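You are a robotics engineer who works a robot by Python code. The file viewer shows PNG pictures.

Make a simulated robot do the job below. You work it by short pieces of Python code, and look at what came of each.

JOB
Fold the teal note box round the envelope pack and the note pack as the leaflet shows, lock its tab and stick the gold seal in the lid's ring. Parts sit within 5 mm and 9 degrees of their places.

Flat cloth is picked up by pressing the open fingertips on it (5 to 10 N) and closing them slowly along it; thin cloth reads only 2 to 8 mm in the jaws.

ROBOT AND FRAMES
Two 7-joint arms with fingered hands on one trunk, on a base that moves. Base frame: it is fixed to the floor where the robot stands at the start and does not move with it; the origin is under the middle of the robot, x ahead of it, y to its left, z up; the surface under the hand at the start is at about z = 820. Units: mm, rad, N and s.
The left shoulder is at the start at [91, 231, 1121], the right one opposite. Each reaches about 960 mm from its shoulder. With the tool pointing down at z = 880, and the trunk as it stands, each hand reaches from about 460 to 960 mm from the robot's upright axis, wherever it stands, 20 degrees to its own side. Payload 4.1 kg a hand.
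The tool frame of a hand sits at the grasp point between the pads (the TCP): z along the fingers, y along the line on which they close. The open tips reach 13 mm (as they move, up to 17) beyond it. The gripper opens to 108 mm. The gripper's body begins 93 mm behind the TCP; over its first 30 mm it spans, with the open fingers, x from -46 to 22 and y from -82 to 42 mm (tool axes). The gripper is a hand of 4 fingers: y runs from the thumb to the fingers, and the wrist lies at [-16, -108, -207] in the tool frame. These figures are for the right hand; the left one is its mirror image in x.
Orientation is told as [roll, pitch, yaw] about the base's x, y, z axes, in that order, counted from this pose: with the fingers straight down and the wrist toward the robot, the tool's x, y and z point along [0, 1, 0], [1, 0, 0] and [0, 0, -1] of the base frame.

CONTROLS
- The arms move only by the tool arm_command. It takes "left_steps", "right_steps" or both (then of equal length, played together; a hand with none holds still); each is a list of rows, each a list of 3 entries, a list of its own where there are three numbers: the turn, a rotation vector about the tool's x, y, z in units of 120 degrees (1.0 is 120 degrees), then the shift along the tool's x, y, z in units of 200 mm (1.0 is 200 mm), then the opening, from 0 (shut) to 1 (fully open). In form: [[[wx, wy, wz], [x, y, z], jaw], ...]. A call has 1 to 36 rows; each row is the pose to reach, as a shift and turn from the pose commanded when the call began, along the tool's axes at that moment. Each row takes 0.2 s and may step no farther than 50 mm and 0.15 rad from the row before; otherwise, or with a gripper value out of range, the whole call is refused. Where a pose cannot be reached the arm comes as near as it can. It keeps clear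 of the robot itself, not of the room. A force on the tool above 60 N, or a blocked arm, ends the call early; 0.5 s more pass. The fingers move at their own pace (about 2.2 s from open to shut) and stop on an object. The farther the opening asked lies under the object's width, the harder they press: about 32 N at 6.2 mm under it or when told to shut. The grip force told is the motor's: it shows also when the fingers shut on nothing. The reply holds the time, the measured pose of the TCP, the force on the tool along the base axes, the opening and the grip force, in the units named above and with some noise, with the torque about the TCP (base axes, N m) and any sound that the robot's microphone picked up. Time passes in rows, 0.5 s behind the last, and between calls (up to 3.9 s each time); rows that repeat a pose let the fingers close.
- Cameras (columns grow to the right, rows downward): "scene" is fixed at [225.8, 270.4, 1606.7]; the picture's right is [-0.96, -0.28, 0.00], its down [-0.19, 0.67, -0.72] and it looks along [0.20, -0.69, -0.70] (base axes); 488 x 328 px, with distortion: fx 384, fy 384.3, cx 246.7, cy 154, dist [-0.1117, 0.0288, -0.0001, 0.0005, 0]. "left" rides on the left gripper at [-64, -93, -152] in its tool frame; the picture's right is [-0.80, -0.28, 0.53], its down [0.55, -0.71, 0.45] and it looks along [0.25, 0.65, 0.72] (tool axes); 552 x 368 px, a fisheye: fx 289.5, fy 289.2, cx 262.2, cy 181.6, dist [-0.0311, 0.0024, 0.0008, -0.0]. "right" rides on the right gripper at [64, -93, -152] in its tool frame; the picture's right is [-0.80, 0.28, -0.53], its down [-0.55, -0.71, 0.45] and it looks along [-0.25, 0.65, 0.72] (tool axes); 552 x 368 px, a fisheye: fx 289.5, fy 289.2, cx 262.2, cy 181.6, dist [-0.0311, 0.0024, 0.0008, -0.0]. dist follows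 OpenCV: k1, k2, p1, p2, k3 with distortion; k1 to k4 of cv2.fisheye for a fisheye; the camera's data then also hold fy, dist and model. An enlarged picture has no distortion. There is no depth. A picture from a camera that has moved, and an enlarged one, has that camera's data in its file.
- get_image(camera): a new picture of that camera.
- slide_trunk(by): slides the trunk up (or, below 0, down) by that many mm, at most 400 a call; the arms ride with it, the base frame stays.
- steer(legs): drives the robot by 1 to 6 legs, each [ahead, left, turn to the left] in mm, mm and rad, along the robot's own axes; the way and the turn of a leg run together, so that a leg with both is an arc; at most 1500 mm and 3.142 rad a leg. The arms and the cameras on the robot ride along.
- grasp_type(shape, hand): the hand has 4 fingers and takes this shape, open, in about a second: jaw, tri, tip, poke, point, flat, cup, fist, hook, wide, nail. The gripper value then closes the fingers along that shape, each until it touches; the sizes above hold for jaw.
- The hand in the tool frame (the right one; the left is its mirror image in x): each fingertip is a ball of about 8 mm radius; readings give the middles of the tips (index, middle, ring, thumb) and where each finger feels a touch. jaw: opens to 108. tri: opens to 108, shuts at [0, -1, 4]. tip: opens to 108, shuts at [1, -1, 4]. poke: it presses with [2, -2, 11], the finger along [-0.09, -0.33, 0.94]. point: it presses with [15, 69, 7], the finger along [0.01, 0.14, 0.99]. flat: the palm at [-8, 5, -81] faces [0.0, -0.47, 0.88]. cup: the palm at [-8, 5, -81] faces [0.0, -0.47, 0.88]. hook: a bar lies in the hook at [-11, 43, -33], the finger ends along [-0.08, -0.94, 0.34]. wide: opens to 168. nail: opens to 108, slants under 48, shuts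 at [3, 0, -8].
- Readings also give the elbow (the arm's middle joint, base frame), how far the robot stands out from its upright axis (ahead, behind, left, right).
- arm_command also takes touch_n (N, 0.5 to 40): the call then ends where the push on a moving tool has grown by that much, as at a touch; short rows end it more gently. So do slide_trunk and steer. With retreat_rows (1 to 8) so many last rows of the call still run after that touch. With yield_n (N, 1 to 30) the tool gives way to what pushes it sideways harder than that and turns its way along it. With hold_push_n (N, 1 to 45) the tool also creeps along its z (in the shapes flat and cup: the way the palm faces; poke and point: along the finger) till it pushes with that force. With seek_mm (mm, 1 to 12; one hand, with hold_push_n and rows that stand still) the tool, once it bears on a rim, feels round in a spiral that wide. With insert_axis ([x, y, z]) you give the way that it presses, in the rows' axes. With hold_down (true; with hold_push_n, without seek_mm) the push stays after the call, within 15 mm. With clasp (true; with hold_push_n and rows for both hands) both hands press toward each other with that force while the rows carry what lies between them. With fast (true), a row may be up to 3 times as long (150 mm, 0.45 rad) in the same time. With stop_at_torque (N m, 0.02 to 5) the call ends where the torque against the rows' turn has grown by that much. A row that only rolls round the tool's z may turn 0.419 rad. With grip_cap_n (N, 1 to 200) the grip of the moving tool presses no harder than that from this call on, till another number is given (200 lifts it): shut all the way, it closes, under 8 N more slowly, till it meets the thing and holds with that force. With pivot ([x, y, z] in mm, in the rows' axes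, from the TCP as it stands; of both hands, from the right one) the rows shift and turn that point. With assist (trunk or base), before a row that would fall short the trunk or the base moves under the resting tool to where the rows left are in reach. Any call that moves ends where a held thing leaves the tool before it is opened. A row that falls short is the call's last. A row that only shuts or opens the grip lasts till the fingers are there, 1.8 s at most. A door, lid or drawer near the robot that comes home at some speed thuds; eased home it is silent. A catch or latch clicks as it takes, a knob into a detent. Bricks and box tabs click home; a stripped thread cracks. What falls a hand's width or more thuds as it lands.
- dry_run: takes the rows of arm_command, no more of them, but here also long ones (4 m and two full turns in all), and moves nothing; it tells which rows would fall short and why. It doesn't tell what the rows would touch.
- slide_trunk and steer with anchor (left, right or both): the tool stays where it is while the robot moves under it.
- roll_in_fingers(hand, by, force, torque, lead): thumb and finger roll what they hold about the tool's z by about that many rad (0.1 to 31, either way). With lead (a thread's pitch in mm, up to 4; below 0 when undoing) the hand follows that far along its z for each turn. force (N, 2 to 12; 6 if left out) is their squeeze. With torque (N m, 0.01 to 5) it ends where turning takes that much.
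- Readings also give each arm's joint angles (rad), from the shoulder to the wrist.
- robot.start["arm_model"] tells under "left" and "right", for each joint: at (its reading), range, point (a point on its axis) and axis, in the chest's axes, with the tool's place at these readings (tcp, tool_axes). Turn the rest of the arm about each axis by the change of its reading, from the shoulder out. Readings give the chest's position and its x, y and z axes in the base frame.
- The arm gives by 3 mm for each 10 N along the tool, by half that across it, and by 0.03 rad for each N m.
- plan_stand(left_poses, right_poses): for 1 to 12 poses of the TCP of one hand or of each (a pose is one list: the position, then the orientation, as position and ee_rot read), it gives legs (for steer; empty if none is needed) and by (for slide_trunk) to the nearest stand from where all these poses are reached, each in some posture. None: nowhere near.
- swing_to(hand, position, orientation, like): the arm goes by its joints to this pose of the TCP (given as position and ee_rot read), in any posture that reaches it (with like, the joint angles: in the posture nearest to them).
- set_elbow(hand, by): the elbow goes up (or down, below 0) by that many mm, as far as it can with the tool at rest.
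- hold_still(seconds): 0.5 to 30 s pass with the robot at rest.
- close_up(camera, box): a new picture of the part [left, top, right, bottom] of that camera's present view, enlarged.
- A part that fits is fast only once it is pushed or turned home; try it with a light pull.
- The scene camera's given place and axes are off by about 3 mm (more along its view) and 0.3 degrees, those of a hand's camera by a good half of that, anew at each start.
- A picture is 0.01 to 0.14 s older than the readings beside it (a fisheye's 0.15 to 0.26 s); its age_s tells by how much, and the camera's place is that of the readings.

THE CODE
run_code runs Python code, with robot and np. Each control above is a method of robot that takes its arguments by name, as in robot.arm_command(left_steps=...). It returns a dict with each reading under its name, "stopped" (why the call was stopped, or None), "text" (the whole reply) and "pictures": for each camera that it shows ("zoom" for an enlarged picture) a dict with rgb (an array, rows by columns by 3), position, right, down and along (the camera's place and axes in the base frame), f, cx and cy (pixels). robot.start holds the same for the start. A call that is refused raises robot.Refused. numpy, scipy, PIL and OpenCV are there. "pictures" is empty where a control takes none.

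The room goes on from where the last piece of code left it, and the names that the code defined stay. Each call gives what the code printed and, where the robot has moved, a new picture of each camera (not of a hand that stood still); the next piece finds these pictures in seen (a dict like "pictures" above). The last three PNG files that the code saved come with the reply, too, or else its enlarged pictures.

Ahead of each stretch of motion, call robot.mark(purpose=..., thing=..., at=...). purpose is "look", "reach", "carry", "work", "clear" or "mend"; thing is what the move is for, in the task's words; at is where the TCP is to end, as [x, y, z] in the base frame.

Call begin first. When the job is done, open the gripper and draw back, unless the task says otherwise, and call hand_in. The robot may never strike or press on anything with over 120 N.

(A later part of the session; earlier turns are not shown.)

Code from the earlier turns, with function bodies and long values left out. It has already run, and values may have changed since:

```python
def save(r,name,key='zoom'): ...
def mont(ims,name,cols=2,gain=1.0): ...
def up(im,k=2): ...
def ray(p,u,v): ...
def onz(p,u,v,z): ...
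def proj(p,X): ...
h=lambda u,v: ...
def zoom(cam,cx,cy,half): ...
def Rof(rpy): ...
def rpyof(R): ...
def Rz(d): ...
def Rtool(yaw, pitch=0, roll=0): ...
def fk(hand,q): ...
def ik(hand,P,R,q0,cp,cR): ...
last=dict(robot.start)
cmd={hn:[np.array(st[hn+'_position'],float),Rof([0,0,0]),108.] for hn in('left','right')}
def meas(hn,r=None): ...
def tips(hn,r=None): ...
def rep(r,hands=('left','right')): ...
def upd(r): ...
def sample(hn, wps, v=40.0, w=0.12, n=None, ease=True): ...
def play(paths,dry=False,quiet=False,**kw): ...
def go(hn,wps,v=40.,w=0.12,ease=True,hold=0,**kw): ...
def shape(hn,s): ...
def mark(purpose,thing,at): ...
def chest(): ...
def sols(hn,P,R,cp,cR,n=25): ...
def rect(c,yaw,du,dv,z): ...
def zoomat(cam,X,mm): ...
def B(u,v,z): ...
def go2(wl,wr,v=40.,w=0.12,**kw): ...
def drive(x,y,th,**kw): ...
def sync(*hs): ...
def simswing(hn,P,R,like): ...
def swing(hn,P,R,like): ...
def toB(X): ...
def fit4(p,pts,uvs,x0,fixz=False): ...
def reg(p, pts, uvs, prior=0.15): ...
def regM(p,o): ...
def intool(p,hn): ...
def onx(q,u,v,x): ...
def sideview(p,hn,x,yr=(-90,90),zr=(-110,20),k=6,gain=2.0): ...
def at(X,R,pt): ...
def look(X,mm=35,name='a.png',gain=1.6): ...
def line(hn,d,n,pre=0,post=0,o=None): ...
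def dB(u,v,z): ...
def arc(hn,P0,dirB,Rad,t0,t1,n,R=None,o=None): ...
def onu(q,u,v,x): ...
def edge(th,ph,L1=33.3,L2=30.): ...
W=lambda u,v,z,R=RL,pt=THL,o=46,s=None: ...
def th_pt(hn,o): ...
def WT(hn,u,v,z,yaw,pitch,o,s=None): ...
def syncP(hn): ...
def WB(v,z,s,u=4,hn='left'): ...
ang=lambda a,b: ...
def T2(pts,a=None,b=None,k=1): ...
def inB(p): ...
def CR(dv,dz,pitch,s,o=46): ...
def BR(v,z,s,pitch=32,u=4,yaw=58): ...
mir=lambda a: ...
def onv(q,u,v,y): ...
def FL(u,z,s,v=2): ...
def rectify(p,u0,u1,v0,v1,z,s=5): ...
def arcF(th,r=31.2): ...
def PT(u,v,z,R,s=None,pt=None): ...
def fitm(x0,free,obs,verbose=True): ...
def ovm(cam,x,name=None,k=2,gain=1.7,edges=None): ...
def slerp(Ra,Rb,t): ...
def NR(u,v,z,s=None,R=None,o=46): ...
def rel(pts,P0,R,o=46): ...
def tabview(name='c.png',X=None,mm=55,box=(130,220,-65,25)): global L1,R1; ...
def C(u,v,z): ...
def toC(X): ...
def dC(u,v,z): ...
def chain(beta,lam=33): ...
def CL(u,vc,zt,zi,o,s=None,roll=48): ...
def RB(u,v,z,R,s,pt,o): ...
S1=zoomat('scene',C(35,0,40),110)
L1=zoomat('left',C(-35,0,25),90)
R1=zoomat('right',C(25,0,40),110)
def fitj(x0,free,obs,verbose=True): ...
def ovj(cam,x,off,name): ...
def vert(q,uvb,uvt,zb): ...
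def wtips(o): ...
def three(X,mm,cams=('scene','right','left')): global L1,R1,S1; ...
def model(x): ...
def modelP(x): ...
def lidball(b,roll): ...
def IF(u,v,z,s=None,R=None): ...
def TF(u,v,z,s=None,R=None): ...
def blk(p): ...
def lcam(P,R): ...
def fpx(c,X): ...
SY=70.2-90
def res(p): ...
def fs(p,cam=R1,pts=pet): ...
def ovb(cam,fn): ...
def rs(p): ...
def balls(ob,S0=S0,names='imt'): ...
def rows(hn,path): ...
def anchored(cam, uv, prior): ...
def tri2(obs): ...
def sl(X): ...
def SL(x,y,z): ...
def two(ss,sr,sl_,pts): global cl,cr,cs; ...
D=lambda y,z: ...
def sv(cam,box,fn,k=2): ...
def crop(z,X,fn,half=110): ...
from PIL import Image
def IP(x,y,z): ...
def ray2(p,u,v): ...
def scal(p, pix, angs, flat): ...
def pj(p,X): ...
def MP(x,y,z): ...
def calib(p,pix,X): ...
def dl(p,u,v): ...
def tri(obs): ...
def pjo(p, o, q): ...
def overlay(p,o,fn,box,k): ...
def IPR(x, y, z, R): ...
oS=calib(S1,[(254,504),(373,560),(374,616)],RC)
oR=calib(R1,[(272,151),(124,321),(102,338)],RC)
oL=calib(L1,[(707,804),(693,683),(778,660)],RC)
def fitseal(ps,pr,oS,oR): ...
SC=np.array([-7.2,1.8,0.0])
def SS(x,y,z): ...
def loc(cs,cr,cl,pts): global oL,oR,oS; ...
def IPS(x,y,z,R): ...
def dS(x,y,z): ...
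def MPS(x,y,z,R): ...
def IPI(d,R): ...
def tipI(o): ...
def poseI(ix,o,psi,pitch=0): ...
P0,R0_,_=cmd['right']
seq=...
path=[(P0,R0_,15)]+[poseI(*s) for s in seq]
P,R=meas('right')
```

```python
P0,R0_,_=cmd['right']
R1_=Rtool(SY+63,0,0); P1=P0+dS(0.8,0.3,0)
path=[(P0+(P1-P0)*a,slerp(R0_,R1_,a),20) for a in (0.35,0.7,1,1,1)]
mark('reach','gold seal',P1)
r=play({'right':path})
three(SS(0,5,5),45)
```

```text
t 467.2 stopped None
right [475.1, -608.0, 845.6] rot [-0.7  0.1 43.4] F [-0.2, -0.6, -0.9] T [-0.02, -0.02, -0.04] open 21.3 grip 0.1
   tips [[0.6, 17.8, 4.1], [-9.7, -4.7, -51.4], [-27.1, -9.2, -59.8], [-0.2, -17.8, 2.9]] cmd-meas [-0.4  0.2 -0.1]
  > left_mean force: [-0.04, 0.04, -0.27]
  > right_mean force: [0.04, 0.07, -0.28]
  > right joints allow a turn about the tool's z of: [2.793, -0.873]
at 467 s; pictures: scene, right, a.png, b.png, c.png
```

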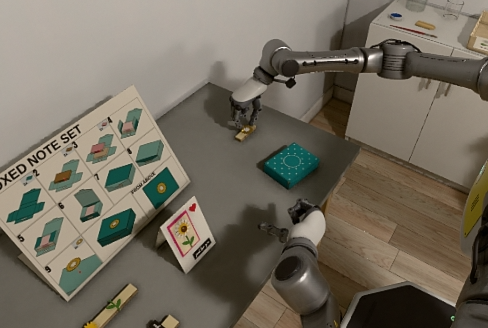

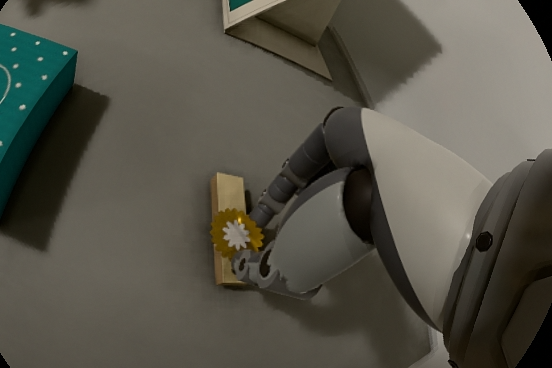

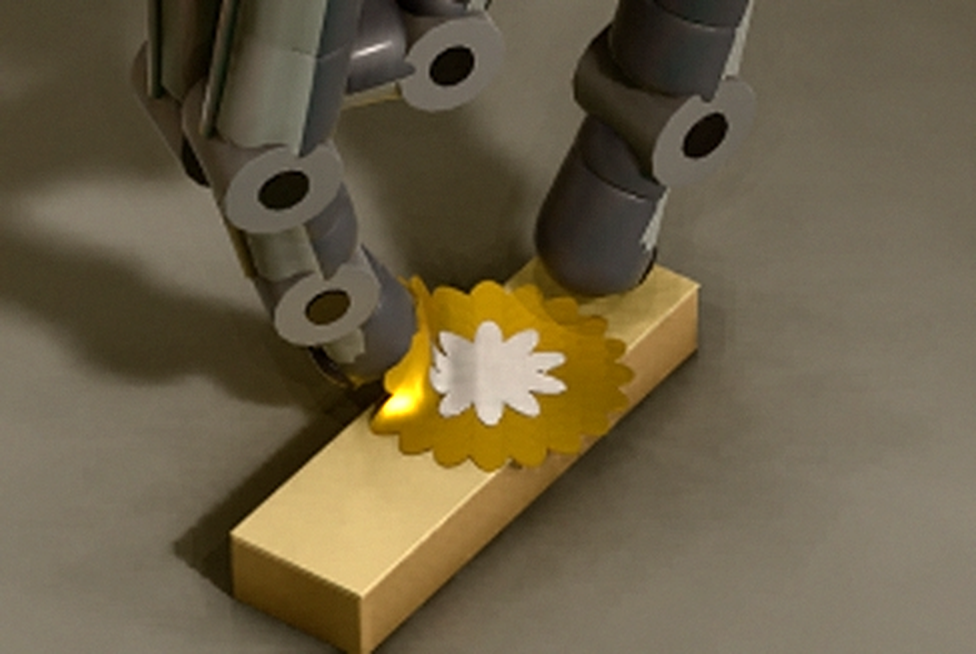

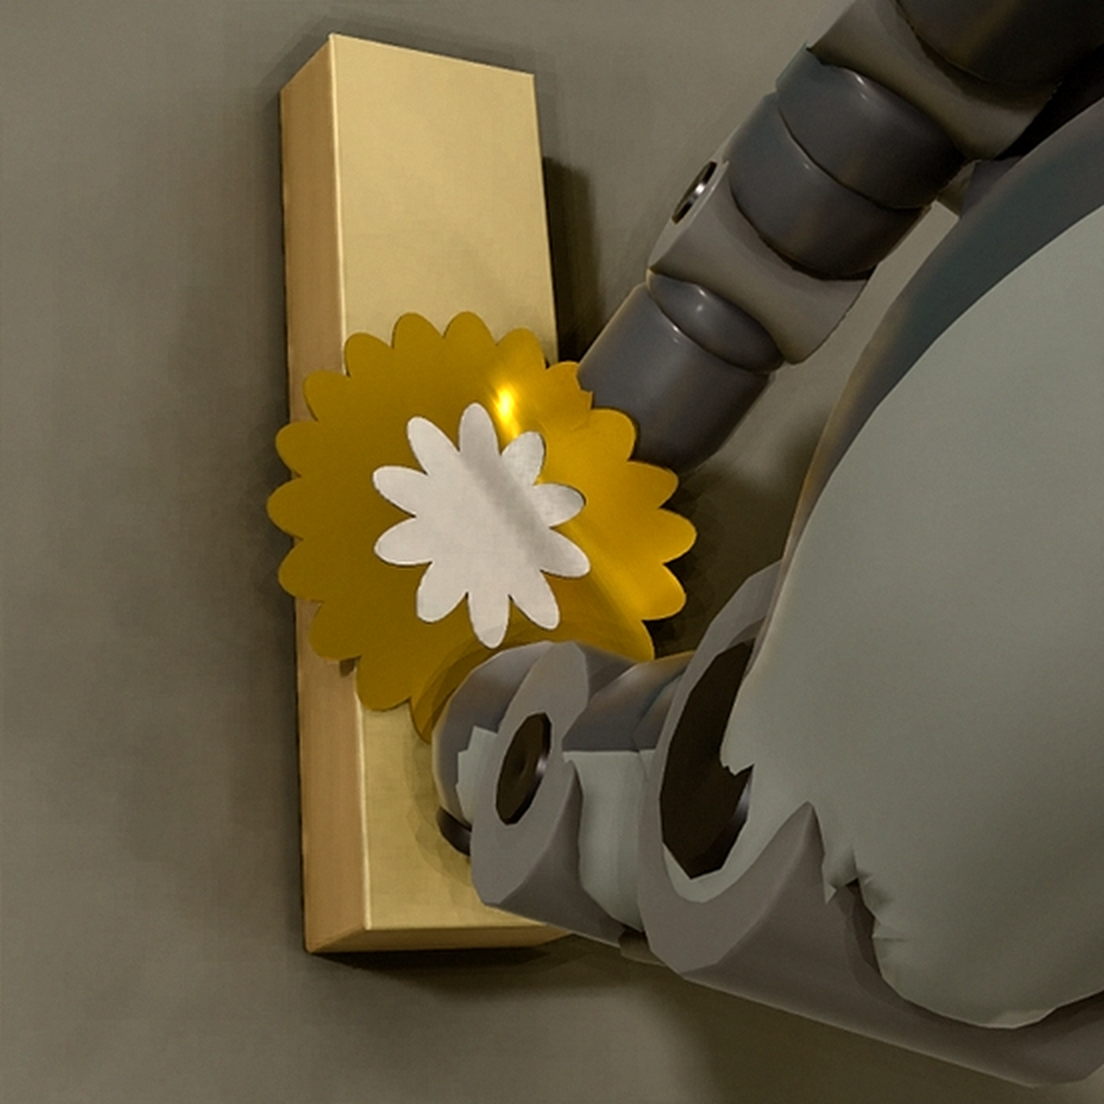

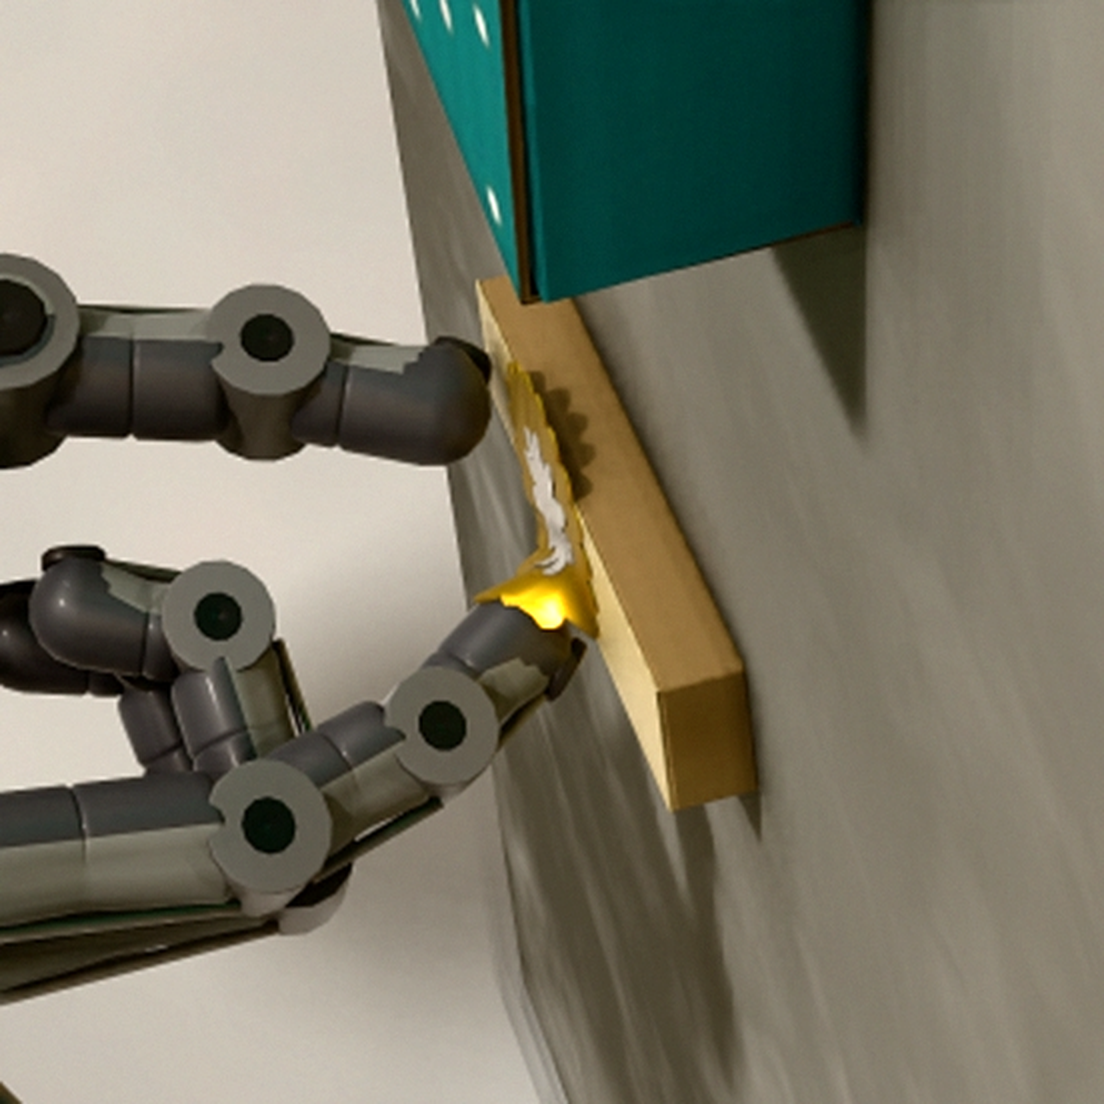

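```python
o=loc([(231,535),(360,597),(362,658)],[(533,73),(331,33),(280,93)],[(672,810),(658,691),(744,669)],
 {'index':((372,335),(645,400),(520,650)),'thumb':((590,240),(520,725),(435,408)),'t17':((371,430),(527,329),(597,637)),'t35':((385,387),(574,363),(553,628))})
for a in range(-19,200,18):
    X=(SC[0]+20*np.cos(np.radians(a)),SC[1]+20*np.sin(np.radians(a)),0)
    print(a,np.round(pjo(S1,oS,X)),np.round(pjo(R1,oR,X)),np.round(pjo(L1,oL,X)))
for n,bx in (('a',(340,230,680,490)),('c',(420,450,660,700)),('b',(380,280,740,700))):
    im=Image.open(n+'.png').crop(bx); im.resize((im.width*3,im.height*3),Image.BICUBIC).save('z'+n+'.png')
```

```text
index SL [ 3.5 14.2  8.3] seal [10.7 12.4  8.3] err 1.06
thumb SL [-26.8  -1.7  10.7] seal [-19.6  -3.5  10.7] err 0.98
t17 SL [12.1  7.5 -0.1] seal [19.3  5.7 -0.1] err 0.13
t35 SL [7.3 8.9 4.4] seal [14.5  7.1  4.4] err 0.56
-19 [446. 463.] [408. 315.] [588. 570.]
-1 [404. 450.] [469. 313.] [595. 609.]
17 [371. 429.] [529. 330.] [597. 638.]
35 [350. 402.] [585. 366.] [594. 653.]
53 [343. 373.] [631. 415.] [588. 653.]
71 [349. 344.] [663. 476.] [577. 639.]
89 [370. 317.] [680. 542.] [564. 613.]
107 [401. 296.] [679. 609.] [550. 576.]
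125 [441. 282.] [660. 670.] [537. 534.]
143 [485. 277.] [622. 721.] [524. 489.]
161 [530. 281.] [569. 754.] [514. 446.]
179 [571. 294.] [506. 766.] [508. 409.]
197 [603. 314.] [438. 753.] [505. 380.]
at 467 s; pictures: za.png, zc.png, zb.png
```

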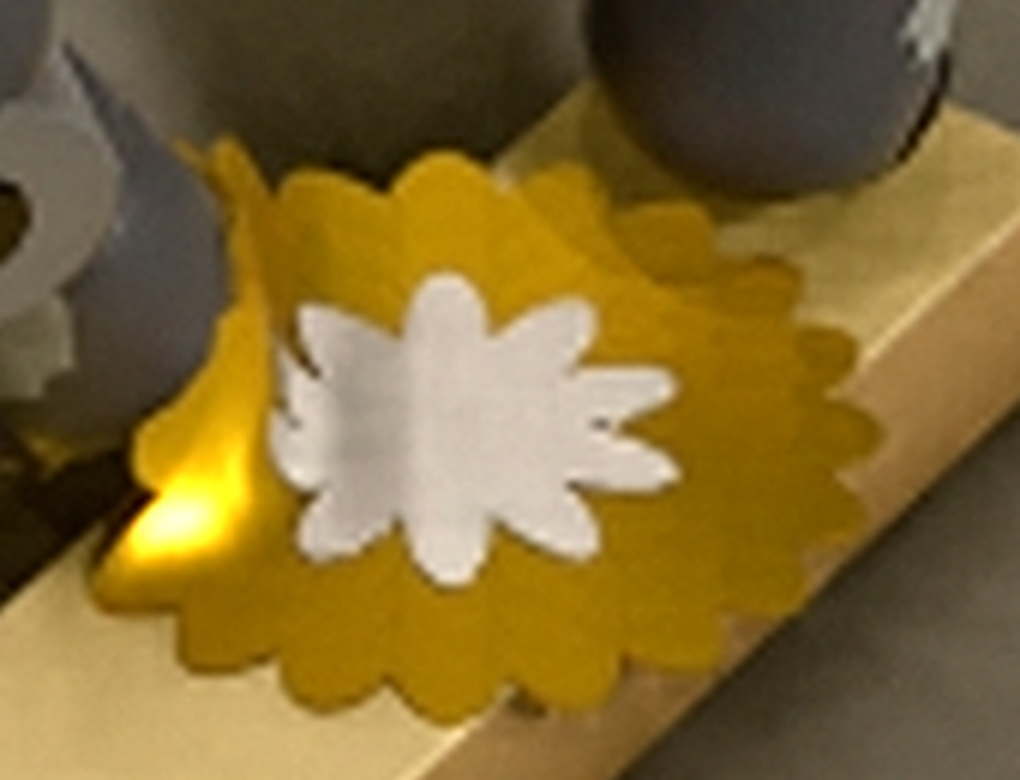

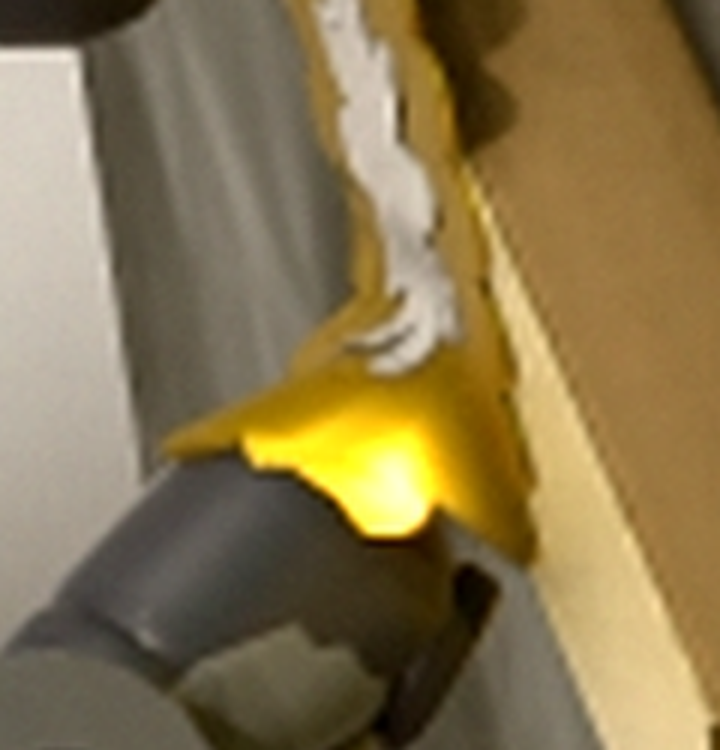

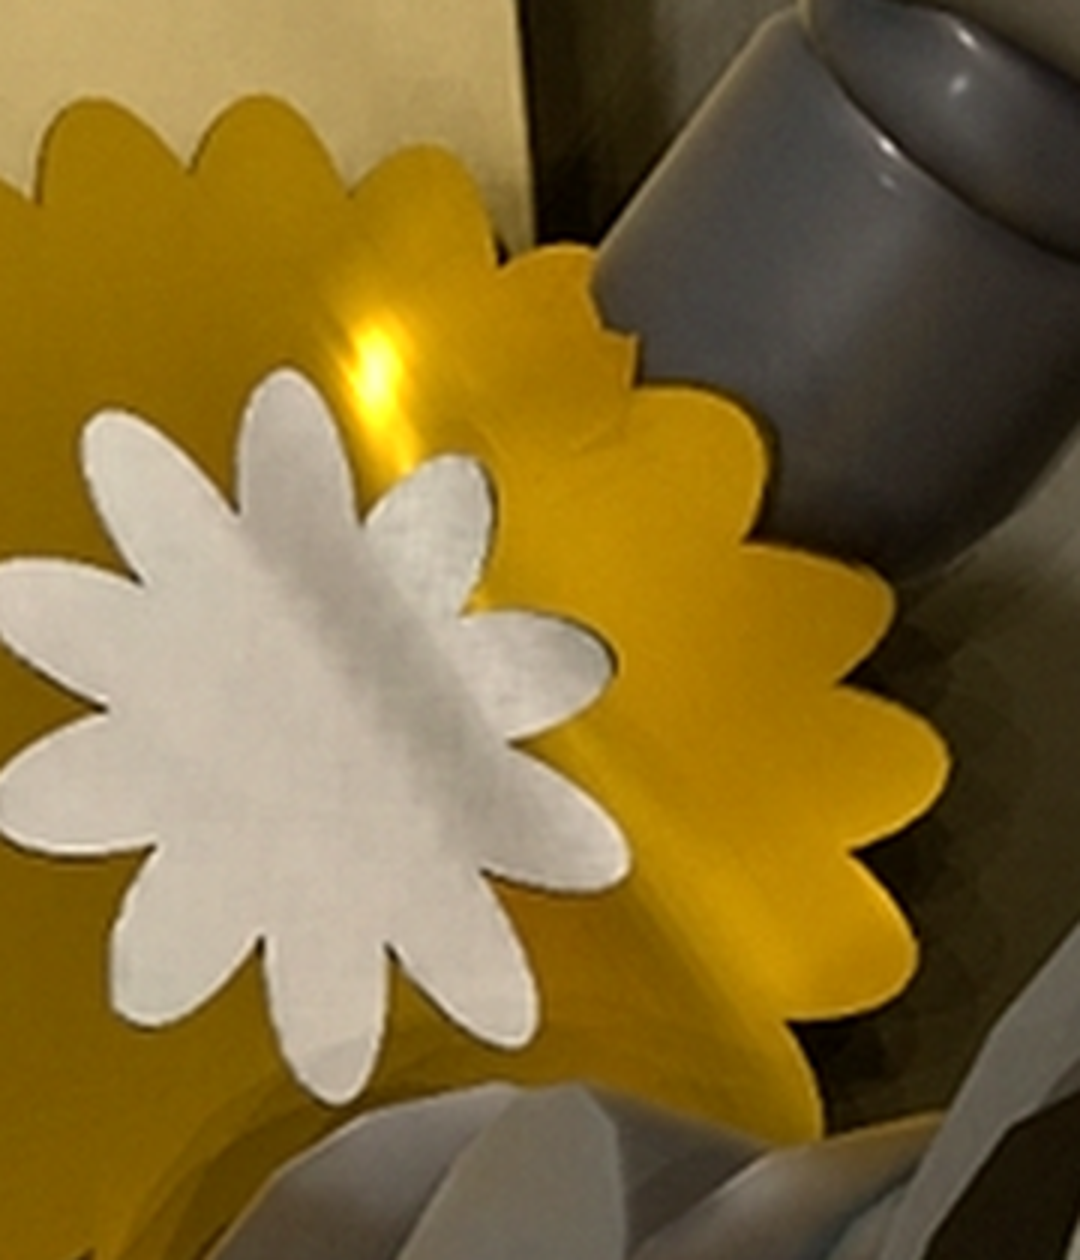

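```python
def onray(o,p,uv,z): 
    d=dl(p,*uv); return o+d*(z-o[2])/d[2]
for k,(uv) in {'t53':(622,411),'t71':(677,478),'t89':(696,535),'t107':(684,605),'t125':(653,660)}.items():
    print(k)
    for z in (0,3,6,9,12,15):
        X=onray(oR,R1,uv,z); print('   ',np.round(X-SC,1),'scene',np.round(pjo(S1,oS,X)),'left',np.round(pjo(L1,oL,X)))
```

```text
t53
    [12.4 15.1  0. ] scene [347. 377.] left [588. 650.]
    [11.1 13.1  3. ] scene [364. 361.] left [562. 638.]
    [ 9.8 11.1  6. ] scene [381. 344.] left [536. 626.]
    [8.4 9.1 9. ] scene [398. 328.] left [511. 614.]
    [ 7.1  7.1 12. ] scene [415. 312.] left [485. 602.]
    [ 5.8  5.1 15. ] scene [433. 296.] left [460. 590.]
t71
    [ 6.4 20.4  0. ] scene [341. 339.] left [578. 647.]
    [ 5.2 18.3  3. ] scene [358. 324.] left [553. 635.]
    [ 4.  16.2  6. ] scene [375. 308.] left [528. 623.]
    [ 2.8 14.1  9. ] scene [393. 293.] left [503. 611.]
    [ 1.6 12.  12. ] scene [410. 277.] left [478. 599.]
    [ 0.4  9.9 15. ] scene [427. 262.] left [452. 587.]
t89
    [ 1.1 21.8  0. ] scene [356. 315.] left [567. 626.]
    [ 0.  19.7  3. ] scene [372. 300.] left [543. 615.]
    [-1.1 17.6  6. ] scene [389. 285.] left [518. 603.]
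    [-2.2 15.5  9. ] scene [406. 270.] left [493. 592.]
    [-3.3 13.3 12. ] scene [423. 255.] left [469. 580.]
    [-4.4 11.2 15. ] scene [440. 240.] left [444. 569.]
t107
    [-5.5 19.7  0. ] scene [396. 296.] left [552. 581.]
    [-6.5 17.6  3. ] scene [413. 281.] left [527. 571.]
    [-7.4 15.5  6. ] scene [429. 267.] left [503. 560.]
    [-8.4 13.4  9. ] scene [445. 252.] left [479. 549.]
    [-9.4 11.4 12. ] scene [461. 237.] left [455. 539.]
    [-10.4   9.3  15. ] scene [478. 222.] left [430. 528.]
t125
    [-10.6  15.8   0. ] scene [441. 287.] left [538. 535.]
    [-11.5  13.8   3. ] scene [456. 273.] left [514. 525.]
    [-12.4  11.8   6. ] scene [472. 258.] left [490. 516.]
    [-13.3   9.8   9. ] scene [487. 244.] left [466. 506.]
    [-14.1   7.8  12. ] scene [503. 229.] left [443. 496.]
    [-15.    5.8  15. ] scene [518. 214.] left [419. 487.]
at 467 s; pictures: none, as the robot has not moved
```

```python
P,R=meas('right')
fk=sl(P+R@np.array(last['right_fingertips'][0]))-SC; fkT=sl(P+R@np.array(last['right_fingertips'][3]))-SC
print('fk',fk,fkT,'cmd-meas',sl(cmd['right'][0])-sl(P))
OFF=(np.array([10.7,12.4,8.3])-fk+np.array([-19.6,-3.5,10.7])-fkT)/2+(sl(P)-sl(cmd['right'][0]))+np.array([0,0.3,0.3]); print('OFF',OFF)
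seq=[((10.5,12.4,8.6),16,58,-0.7),((10.3,12.5,8.6),12,52,-1.4),((10.1,12.6,8.6),12,46,-2),((10,12.8,8.4),12,41,-2),((10,12.8,7.6),12,38,-2),((10,12.8,6.8),12,38,-2),((10,12.8,6.5),12,38,-2),
     ((9.5,12.2,6.5),5,38,-2),((10,12.9,6.5),5,38,-2),((10,12.9,6.5),5,38,-2),((10,12.9,6.5),5,38,-2),((10,12.9,6.5),5,38,-2)]
path=[poseI(*s) for s in seq]
print(np.round(sl(cmd['right'][0])-SC,1),[np.round(sl(p[0])-SC,1).tolist() for p in path])
```

```text
fk [ 8.2 14.   9.5] [-23.9  -1.3  10.7] cmd-meas [ 0.  -0.5 -0.1]
OFF [ 3.4 -1.1 -0.1]
[-7.9  6.  13.5] [[-6.6, 6.0, 13.8], [-4.4, 6.1, 13.9], [-3.7, 5.1, 14.0], [-3.0, 4.4, 13.8], [-2.5, 3.9, 13.0], [-2.5, 3.9, 12.2], [-2.5, 3.9, 11.9], [-0.8, 6.0, 11.6], [-0.3, 6.7, 11.6], [-0.3, 6.7, 11.6], [-0.3, 6.7, 11.6], [-0.3, 6.7, 11.6]]
at 467 s; pictures: none, as the robot has not moved
```

```python
seq=[((10.5,12.4,8.6),16,58,-0.5),((10.3,12.5,8.6),12,52,-1),((10.1,12.6,8.6),12,46,-1),((10,12.8,8.4),12,41,-1),((10,12.8,7.7),12,38,-1),((10,12.8,7.0),12,38,-1),((10,12.8,6.7),12,38,-1),
     ((9.7,12.5,6.7),5,38,-1),((10.2,13.1,6.7),5,38,-1),((10.2,13.1,6.7),5,38,-1),((10.2,13.1,6.7),5,38,-1),((10.2,13.1,6.7),5,38,-1)]
path=[poseI(*s) for s in seq]
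mark('reach','gold seal',path[-1][0])
r=play({'right':path},grip_cap_n=10)
three(SS(0,5,5),45)
```

```text
t 470.1 stopped None
right [478.1, -602.0, 846.1] rot [-0.5  0.5 18.3] F [1.3, -3.7, 4.9] T [0.03, -0.01, 0.01] open 8.9 grip 9.5
   tips [[2.1, 5.7, 1.6], [-8.5, -3.8, -62.7], [-27.1, -4.1, -69.6], [1.8, -5.8, 1.5]] cmd-meas [-0.   1.1 -2.5]
  > left_mean force: [-0.23, -0.07, -0.22]
  > right_mean force: [1.25, -3.71, 5.44]
  > right_touch: [[1.9, 1.5, 2.9], -, -, [1.0, 0.5, 1.5]]
  > right joints allow a turn about the tool's z of: [2.269, -1.222]
at 470 s; pictures: scene, right, a.png, b.png, c.png
```

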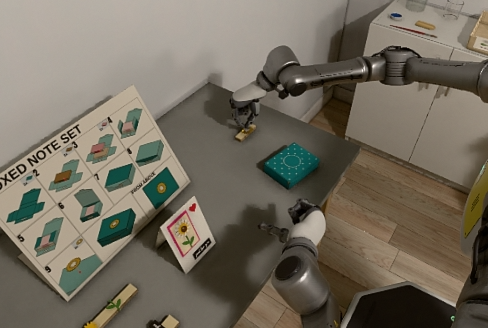

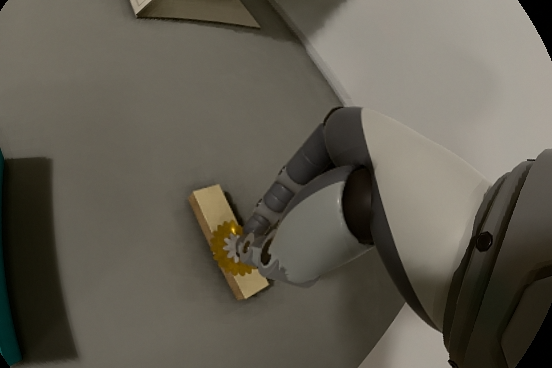

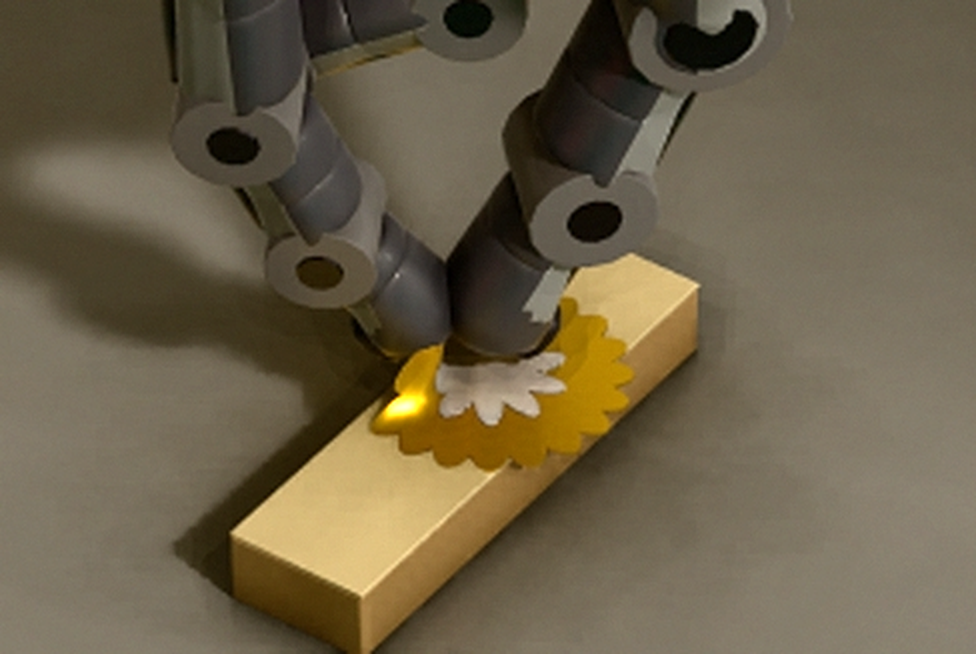

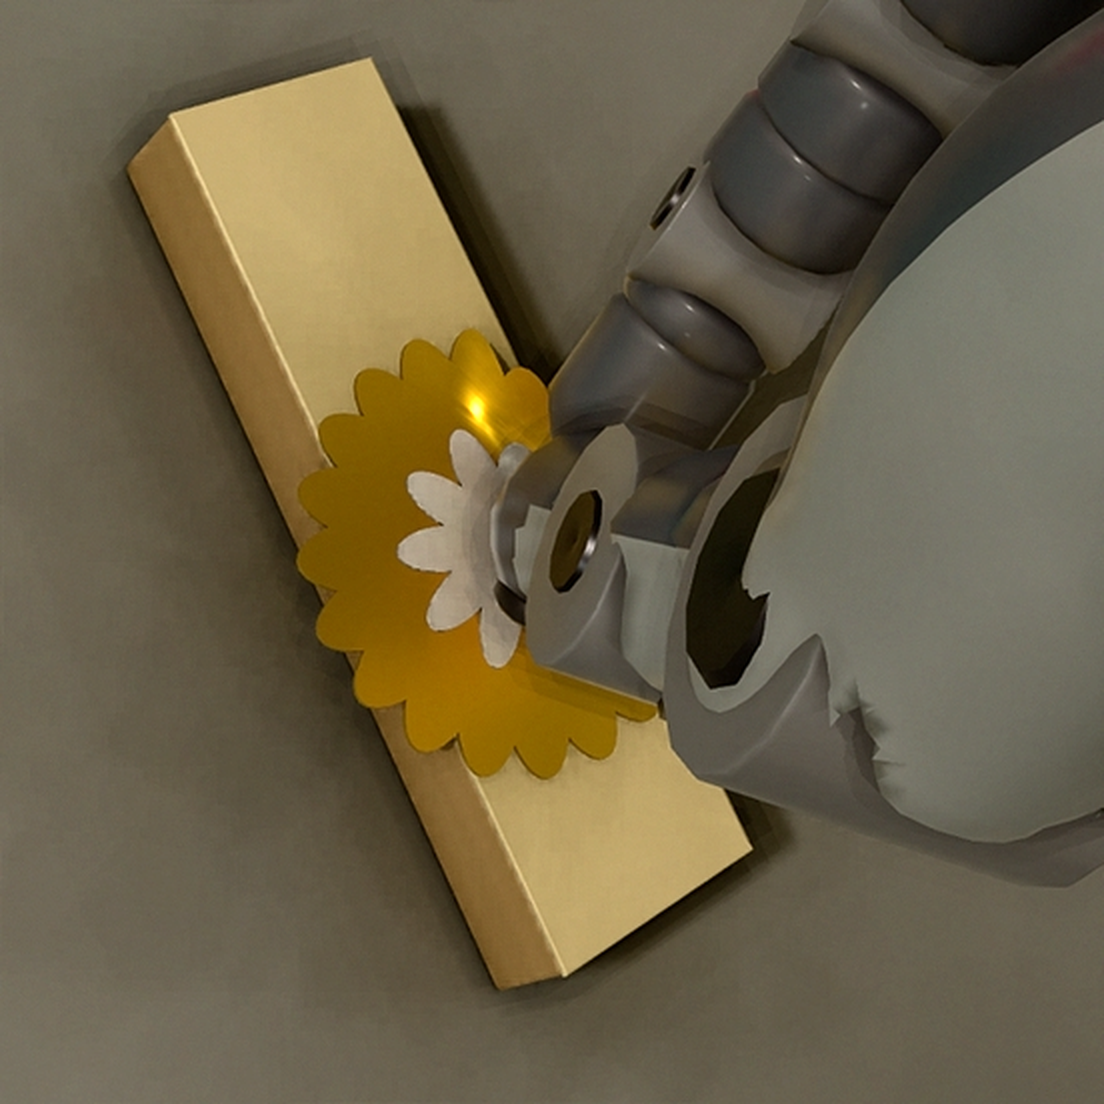

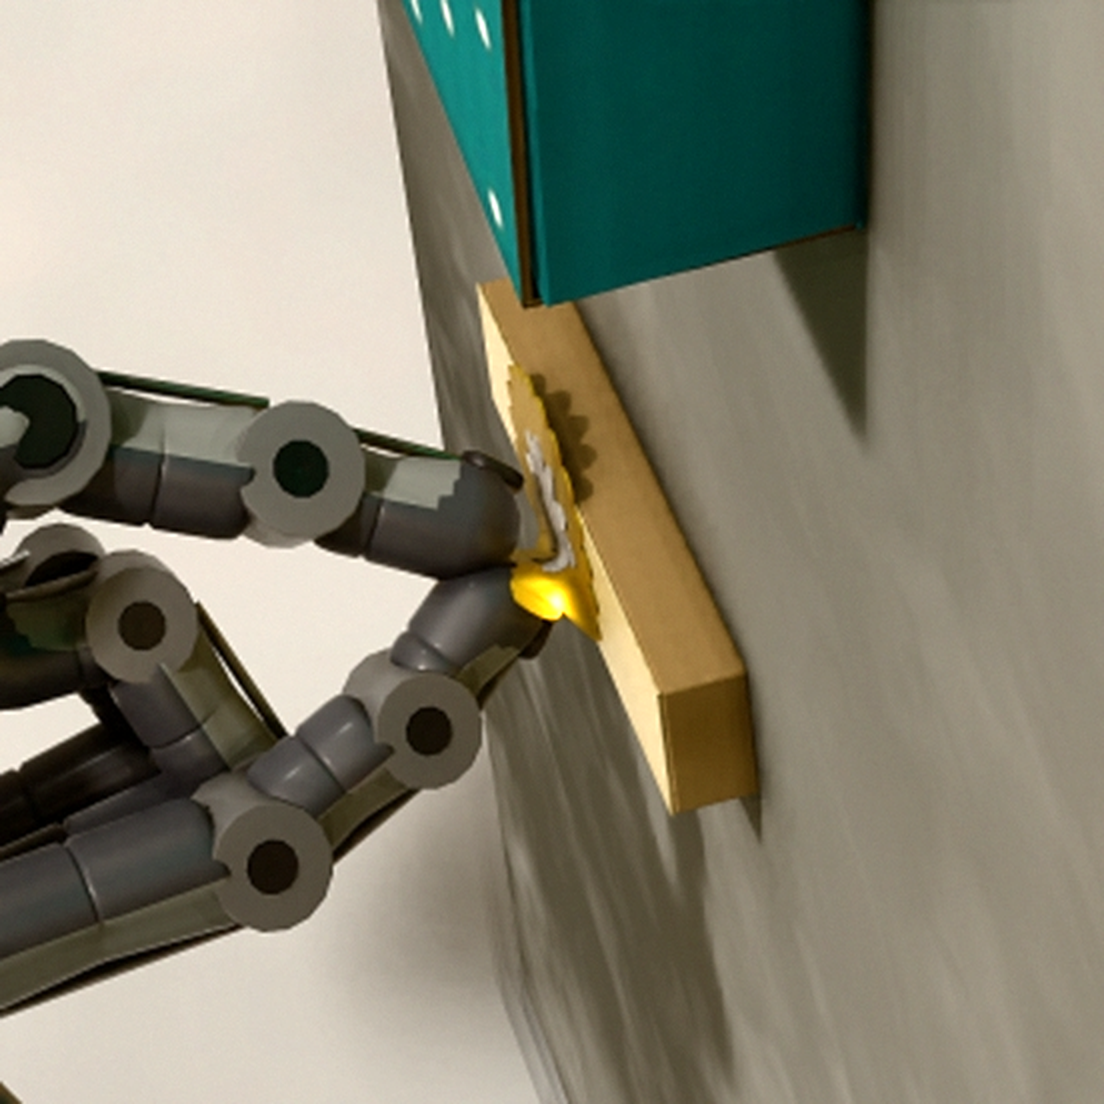

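```python
o=loc([(231,535),(360,597),(362,658)],[(372,58),(171,115),(127,171)],[(674,815),(660,695),(745,673)],
 {'index':((408,312),(630,425),(497,625)),'thumb':((500,305),(570,540),(468,525)),'t17':((371,430),(472,329),(600,640))})
P,R=meas('right')
for t in (last['right_fingertips'][0],last['right_fingertips'][3],last['right_touch'][0],last['right_touch'][3]): print(sl(P+R@np.array(t))-SC)
```

```text
index SL [-1.1 11.8 10.2] seal [ 6.1 10.  10.2] err 1.68
thumb SL [-8.2  0.7 11.3] seal [-1.  -1.1 11.3] err 0.91
t17 SL [12.2  7.5 -0.1] seal [19.4  5.7 -0.1] err 0.27
[ 3.9 10.5 12.4]
[-3.4  1.6 12.6]
[ 1.2  7.3 11.2]
[-0.1  7.1 12.6]
at 470 s; pictures: none, as the robot has not moved
```

```python
P0=cmd['right'][0].copy(); R_=cmd['right'][1]; P1=P0+dS(-1.5,0.8,7.5)
mark('work','gold seal',P1)
path=[(P0+(P1-P0)*a,R_,5) for a in (0.15,0.3,0.45,0.6,0.74,0.88,1,1,1)]
r=play({'right':path})
three(SS(0,5,5),45)
```

```text
t 472.5 stopped stopped in row 9 (right hand): the held thing left the tool; the commanded pose is now the measured one
right [478.3, -601.0, 851.5] rot [-0.4  0.6 18.5] F [-0.1, 0.3, 1.1] T [0.0, -0.02, -0.02] open 4.2 grip 0.2
   tips [[1.1, 11.5, 4.6], [-8.9, -2.9, -53.6], [-26.7, -7.9, -59.4], [1.4, -10.3, 3.2]] cmd-meas [0. 0. 0.]
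  > left_mean force: [-0.67, 0.05, -0.72]
  > right_mean force: [0.04, 0.83, -1.7]
  > right_touch: [[0.2, 4.5, 5.7], -, -, -]
  > right joints allow a turn about the tool's z of: [2.269, -1.222]
  > stopped in row 9 (right hand): the held thing left the tool; the commanded pose is now the measured one
at 472 s; pictures: scene, right, a.png, b.png, c.png
```

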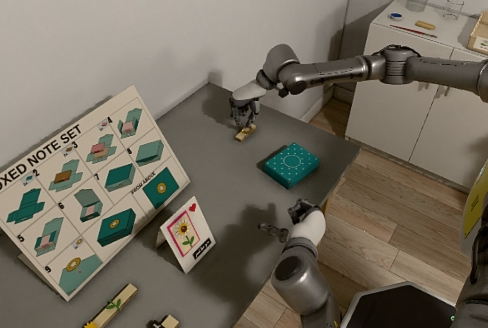

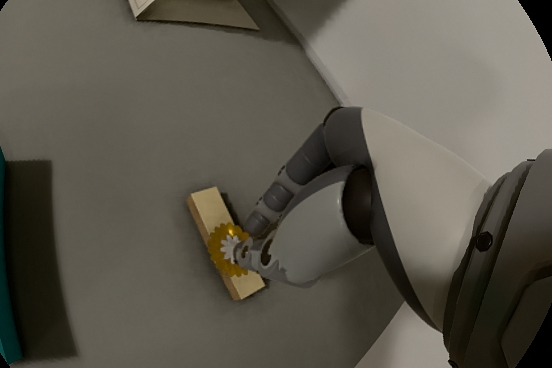

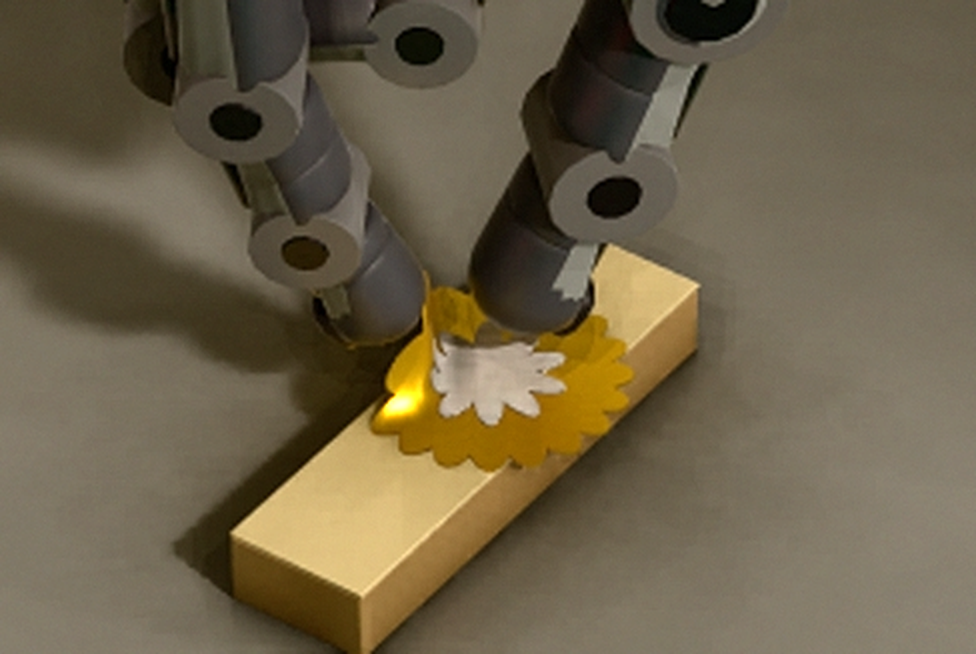

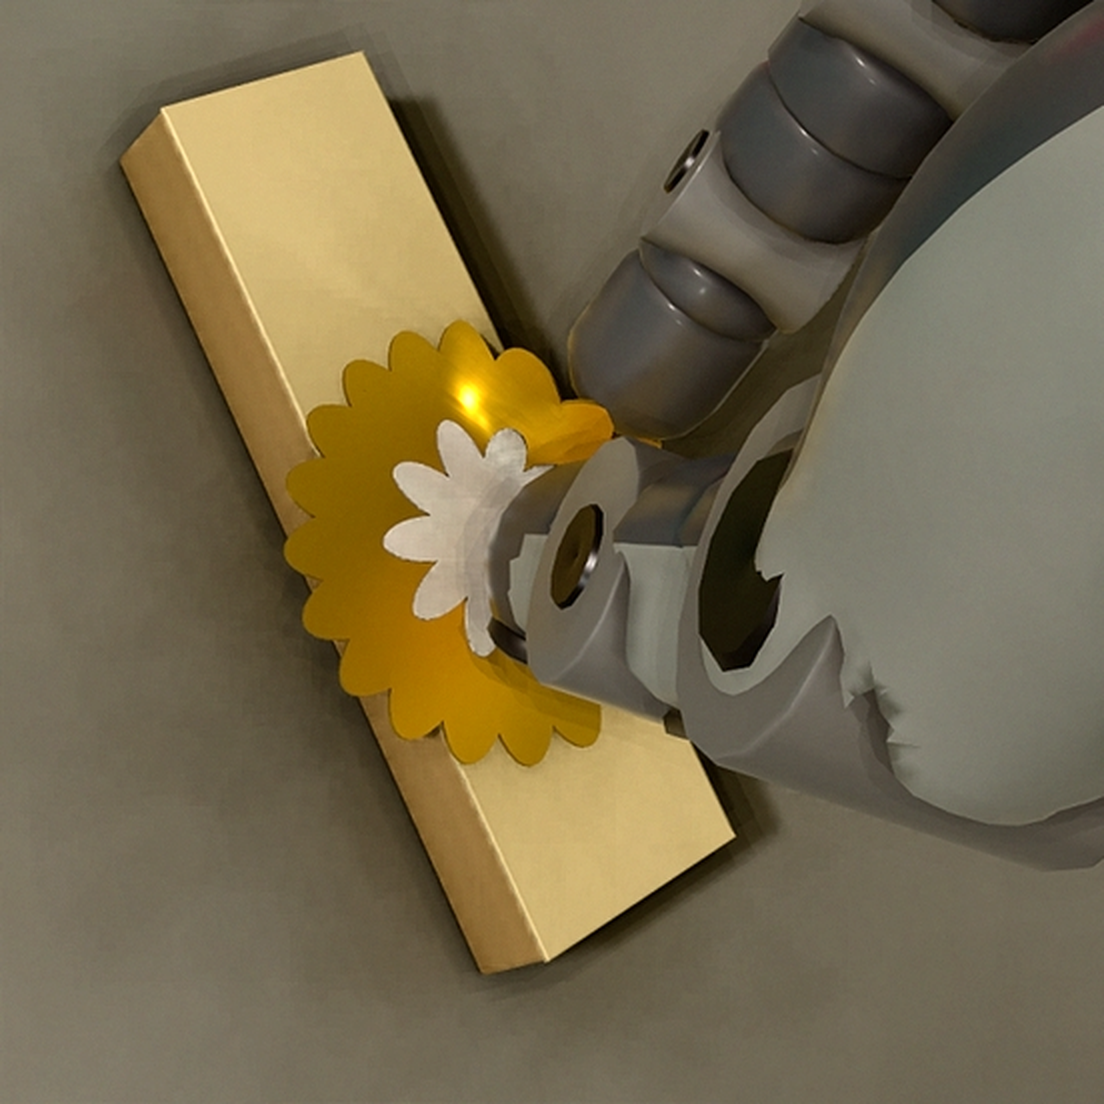

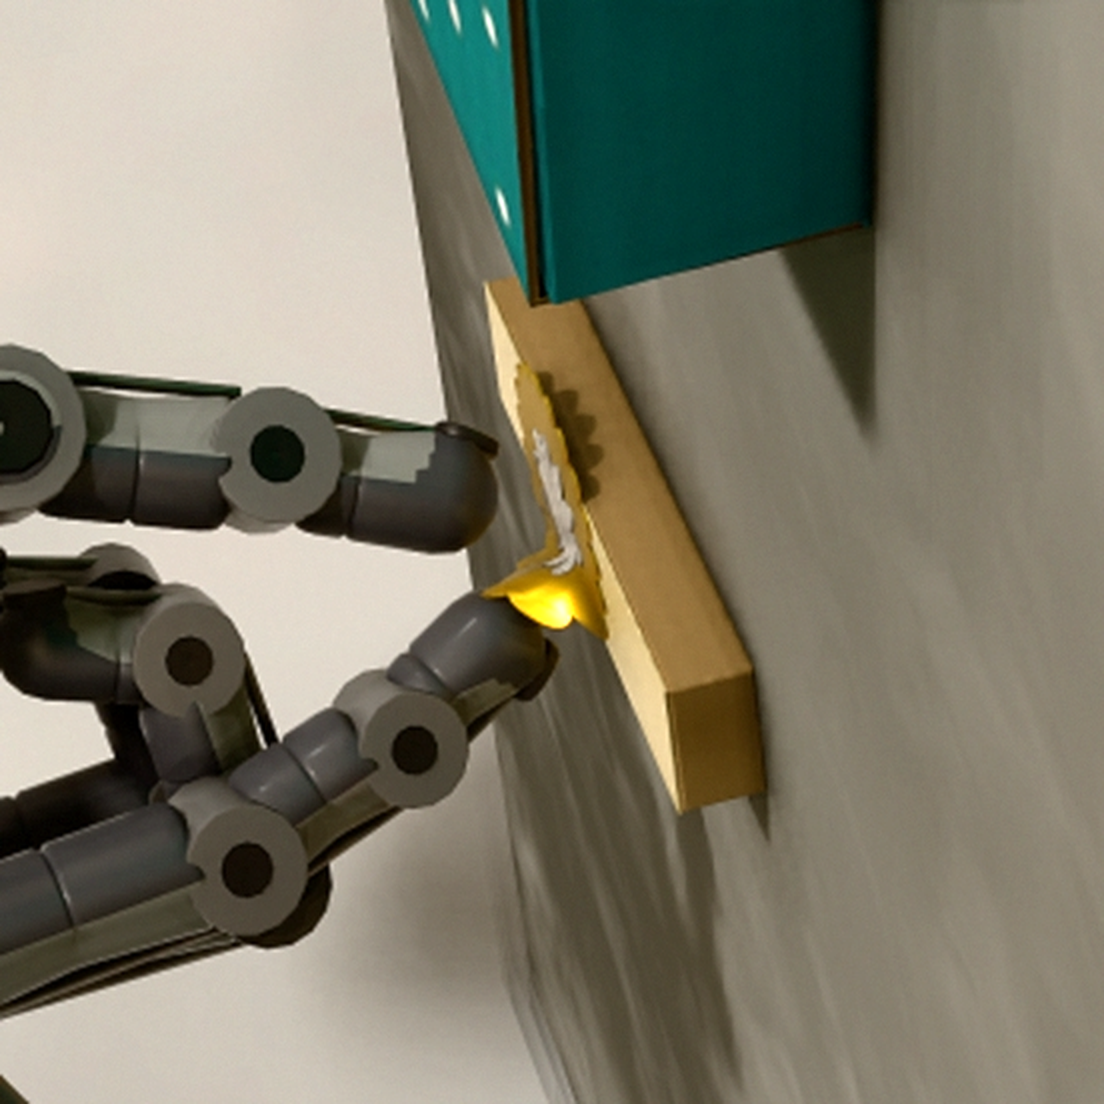

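```python
RE=Rtool(SY-2,-0.8,0)
P0,R0_,_=cmd['right']
Pa=SS(-0.5,-0.1,17); Pb=SS(-0.5,-0.1,4.7)
print(sl(P0)-SC)
mark('mend','gold seal',Pb)
path=[(P0,R0_,30)]
for a in (0.12,0.3,0.5,0.7,0.88,1): path.append((P0+(Pa-P0)*a,slerp(R0_,RE,a),50))
for a in (0.15,0.45,0.75,0.95,1,1,1): path.append((Pa+(Pb-Pa)*a,RE,50 if a<0.5 else 43))
r=play({'right':path},grip_cap_n=8)
three(SS(0,0,3),50)
```

```text
[-0.2  7.1 19.5]
t 475.8 stopped None
right [469.6, -599.1, 835.2] rot [  0.    0.3 -21.4] F [0.3, 0.0, 0.2] T [0.02, -0.02, 0.03] open 41.1 grip 0.0
   tips [[0.4, 30.5, 4.8], [-9.3, -4.0, -51.5], [-26.7, -7.9, -59.4], [-2.4, -29.4, 3.3]] cmd-meas [1.8 0.3 1.5]
  > left_mean force: [-0.1, -0.24, -0.25]
  > right_mean force: [0.1, 0.16, -0.16]
  > right joints allow a turn about the tool's z of: [1.571, -1.92]
at 476 s; pictures: scene, right, a.png, b.png, c.png
```

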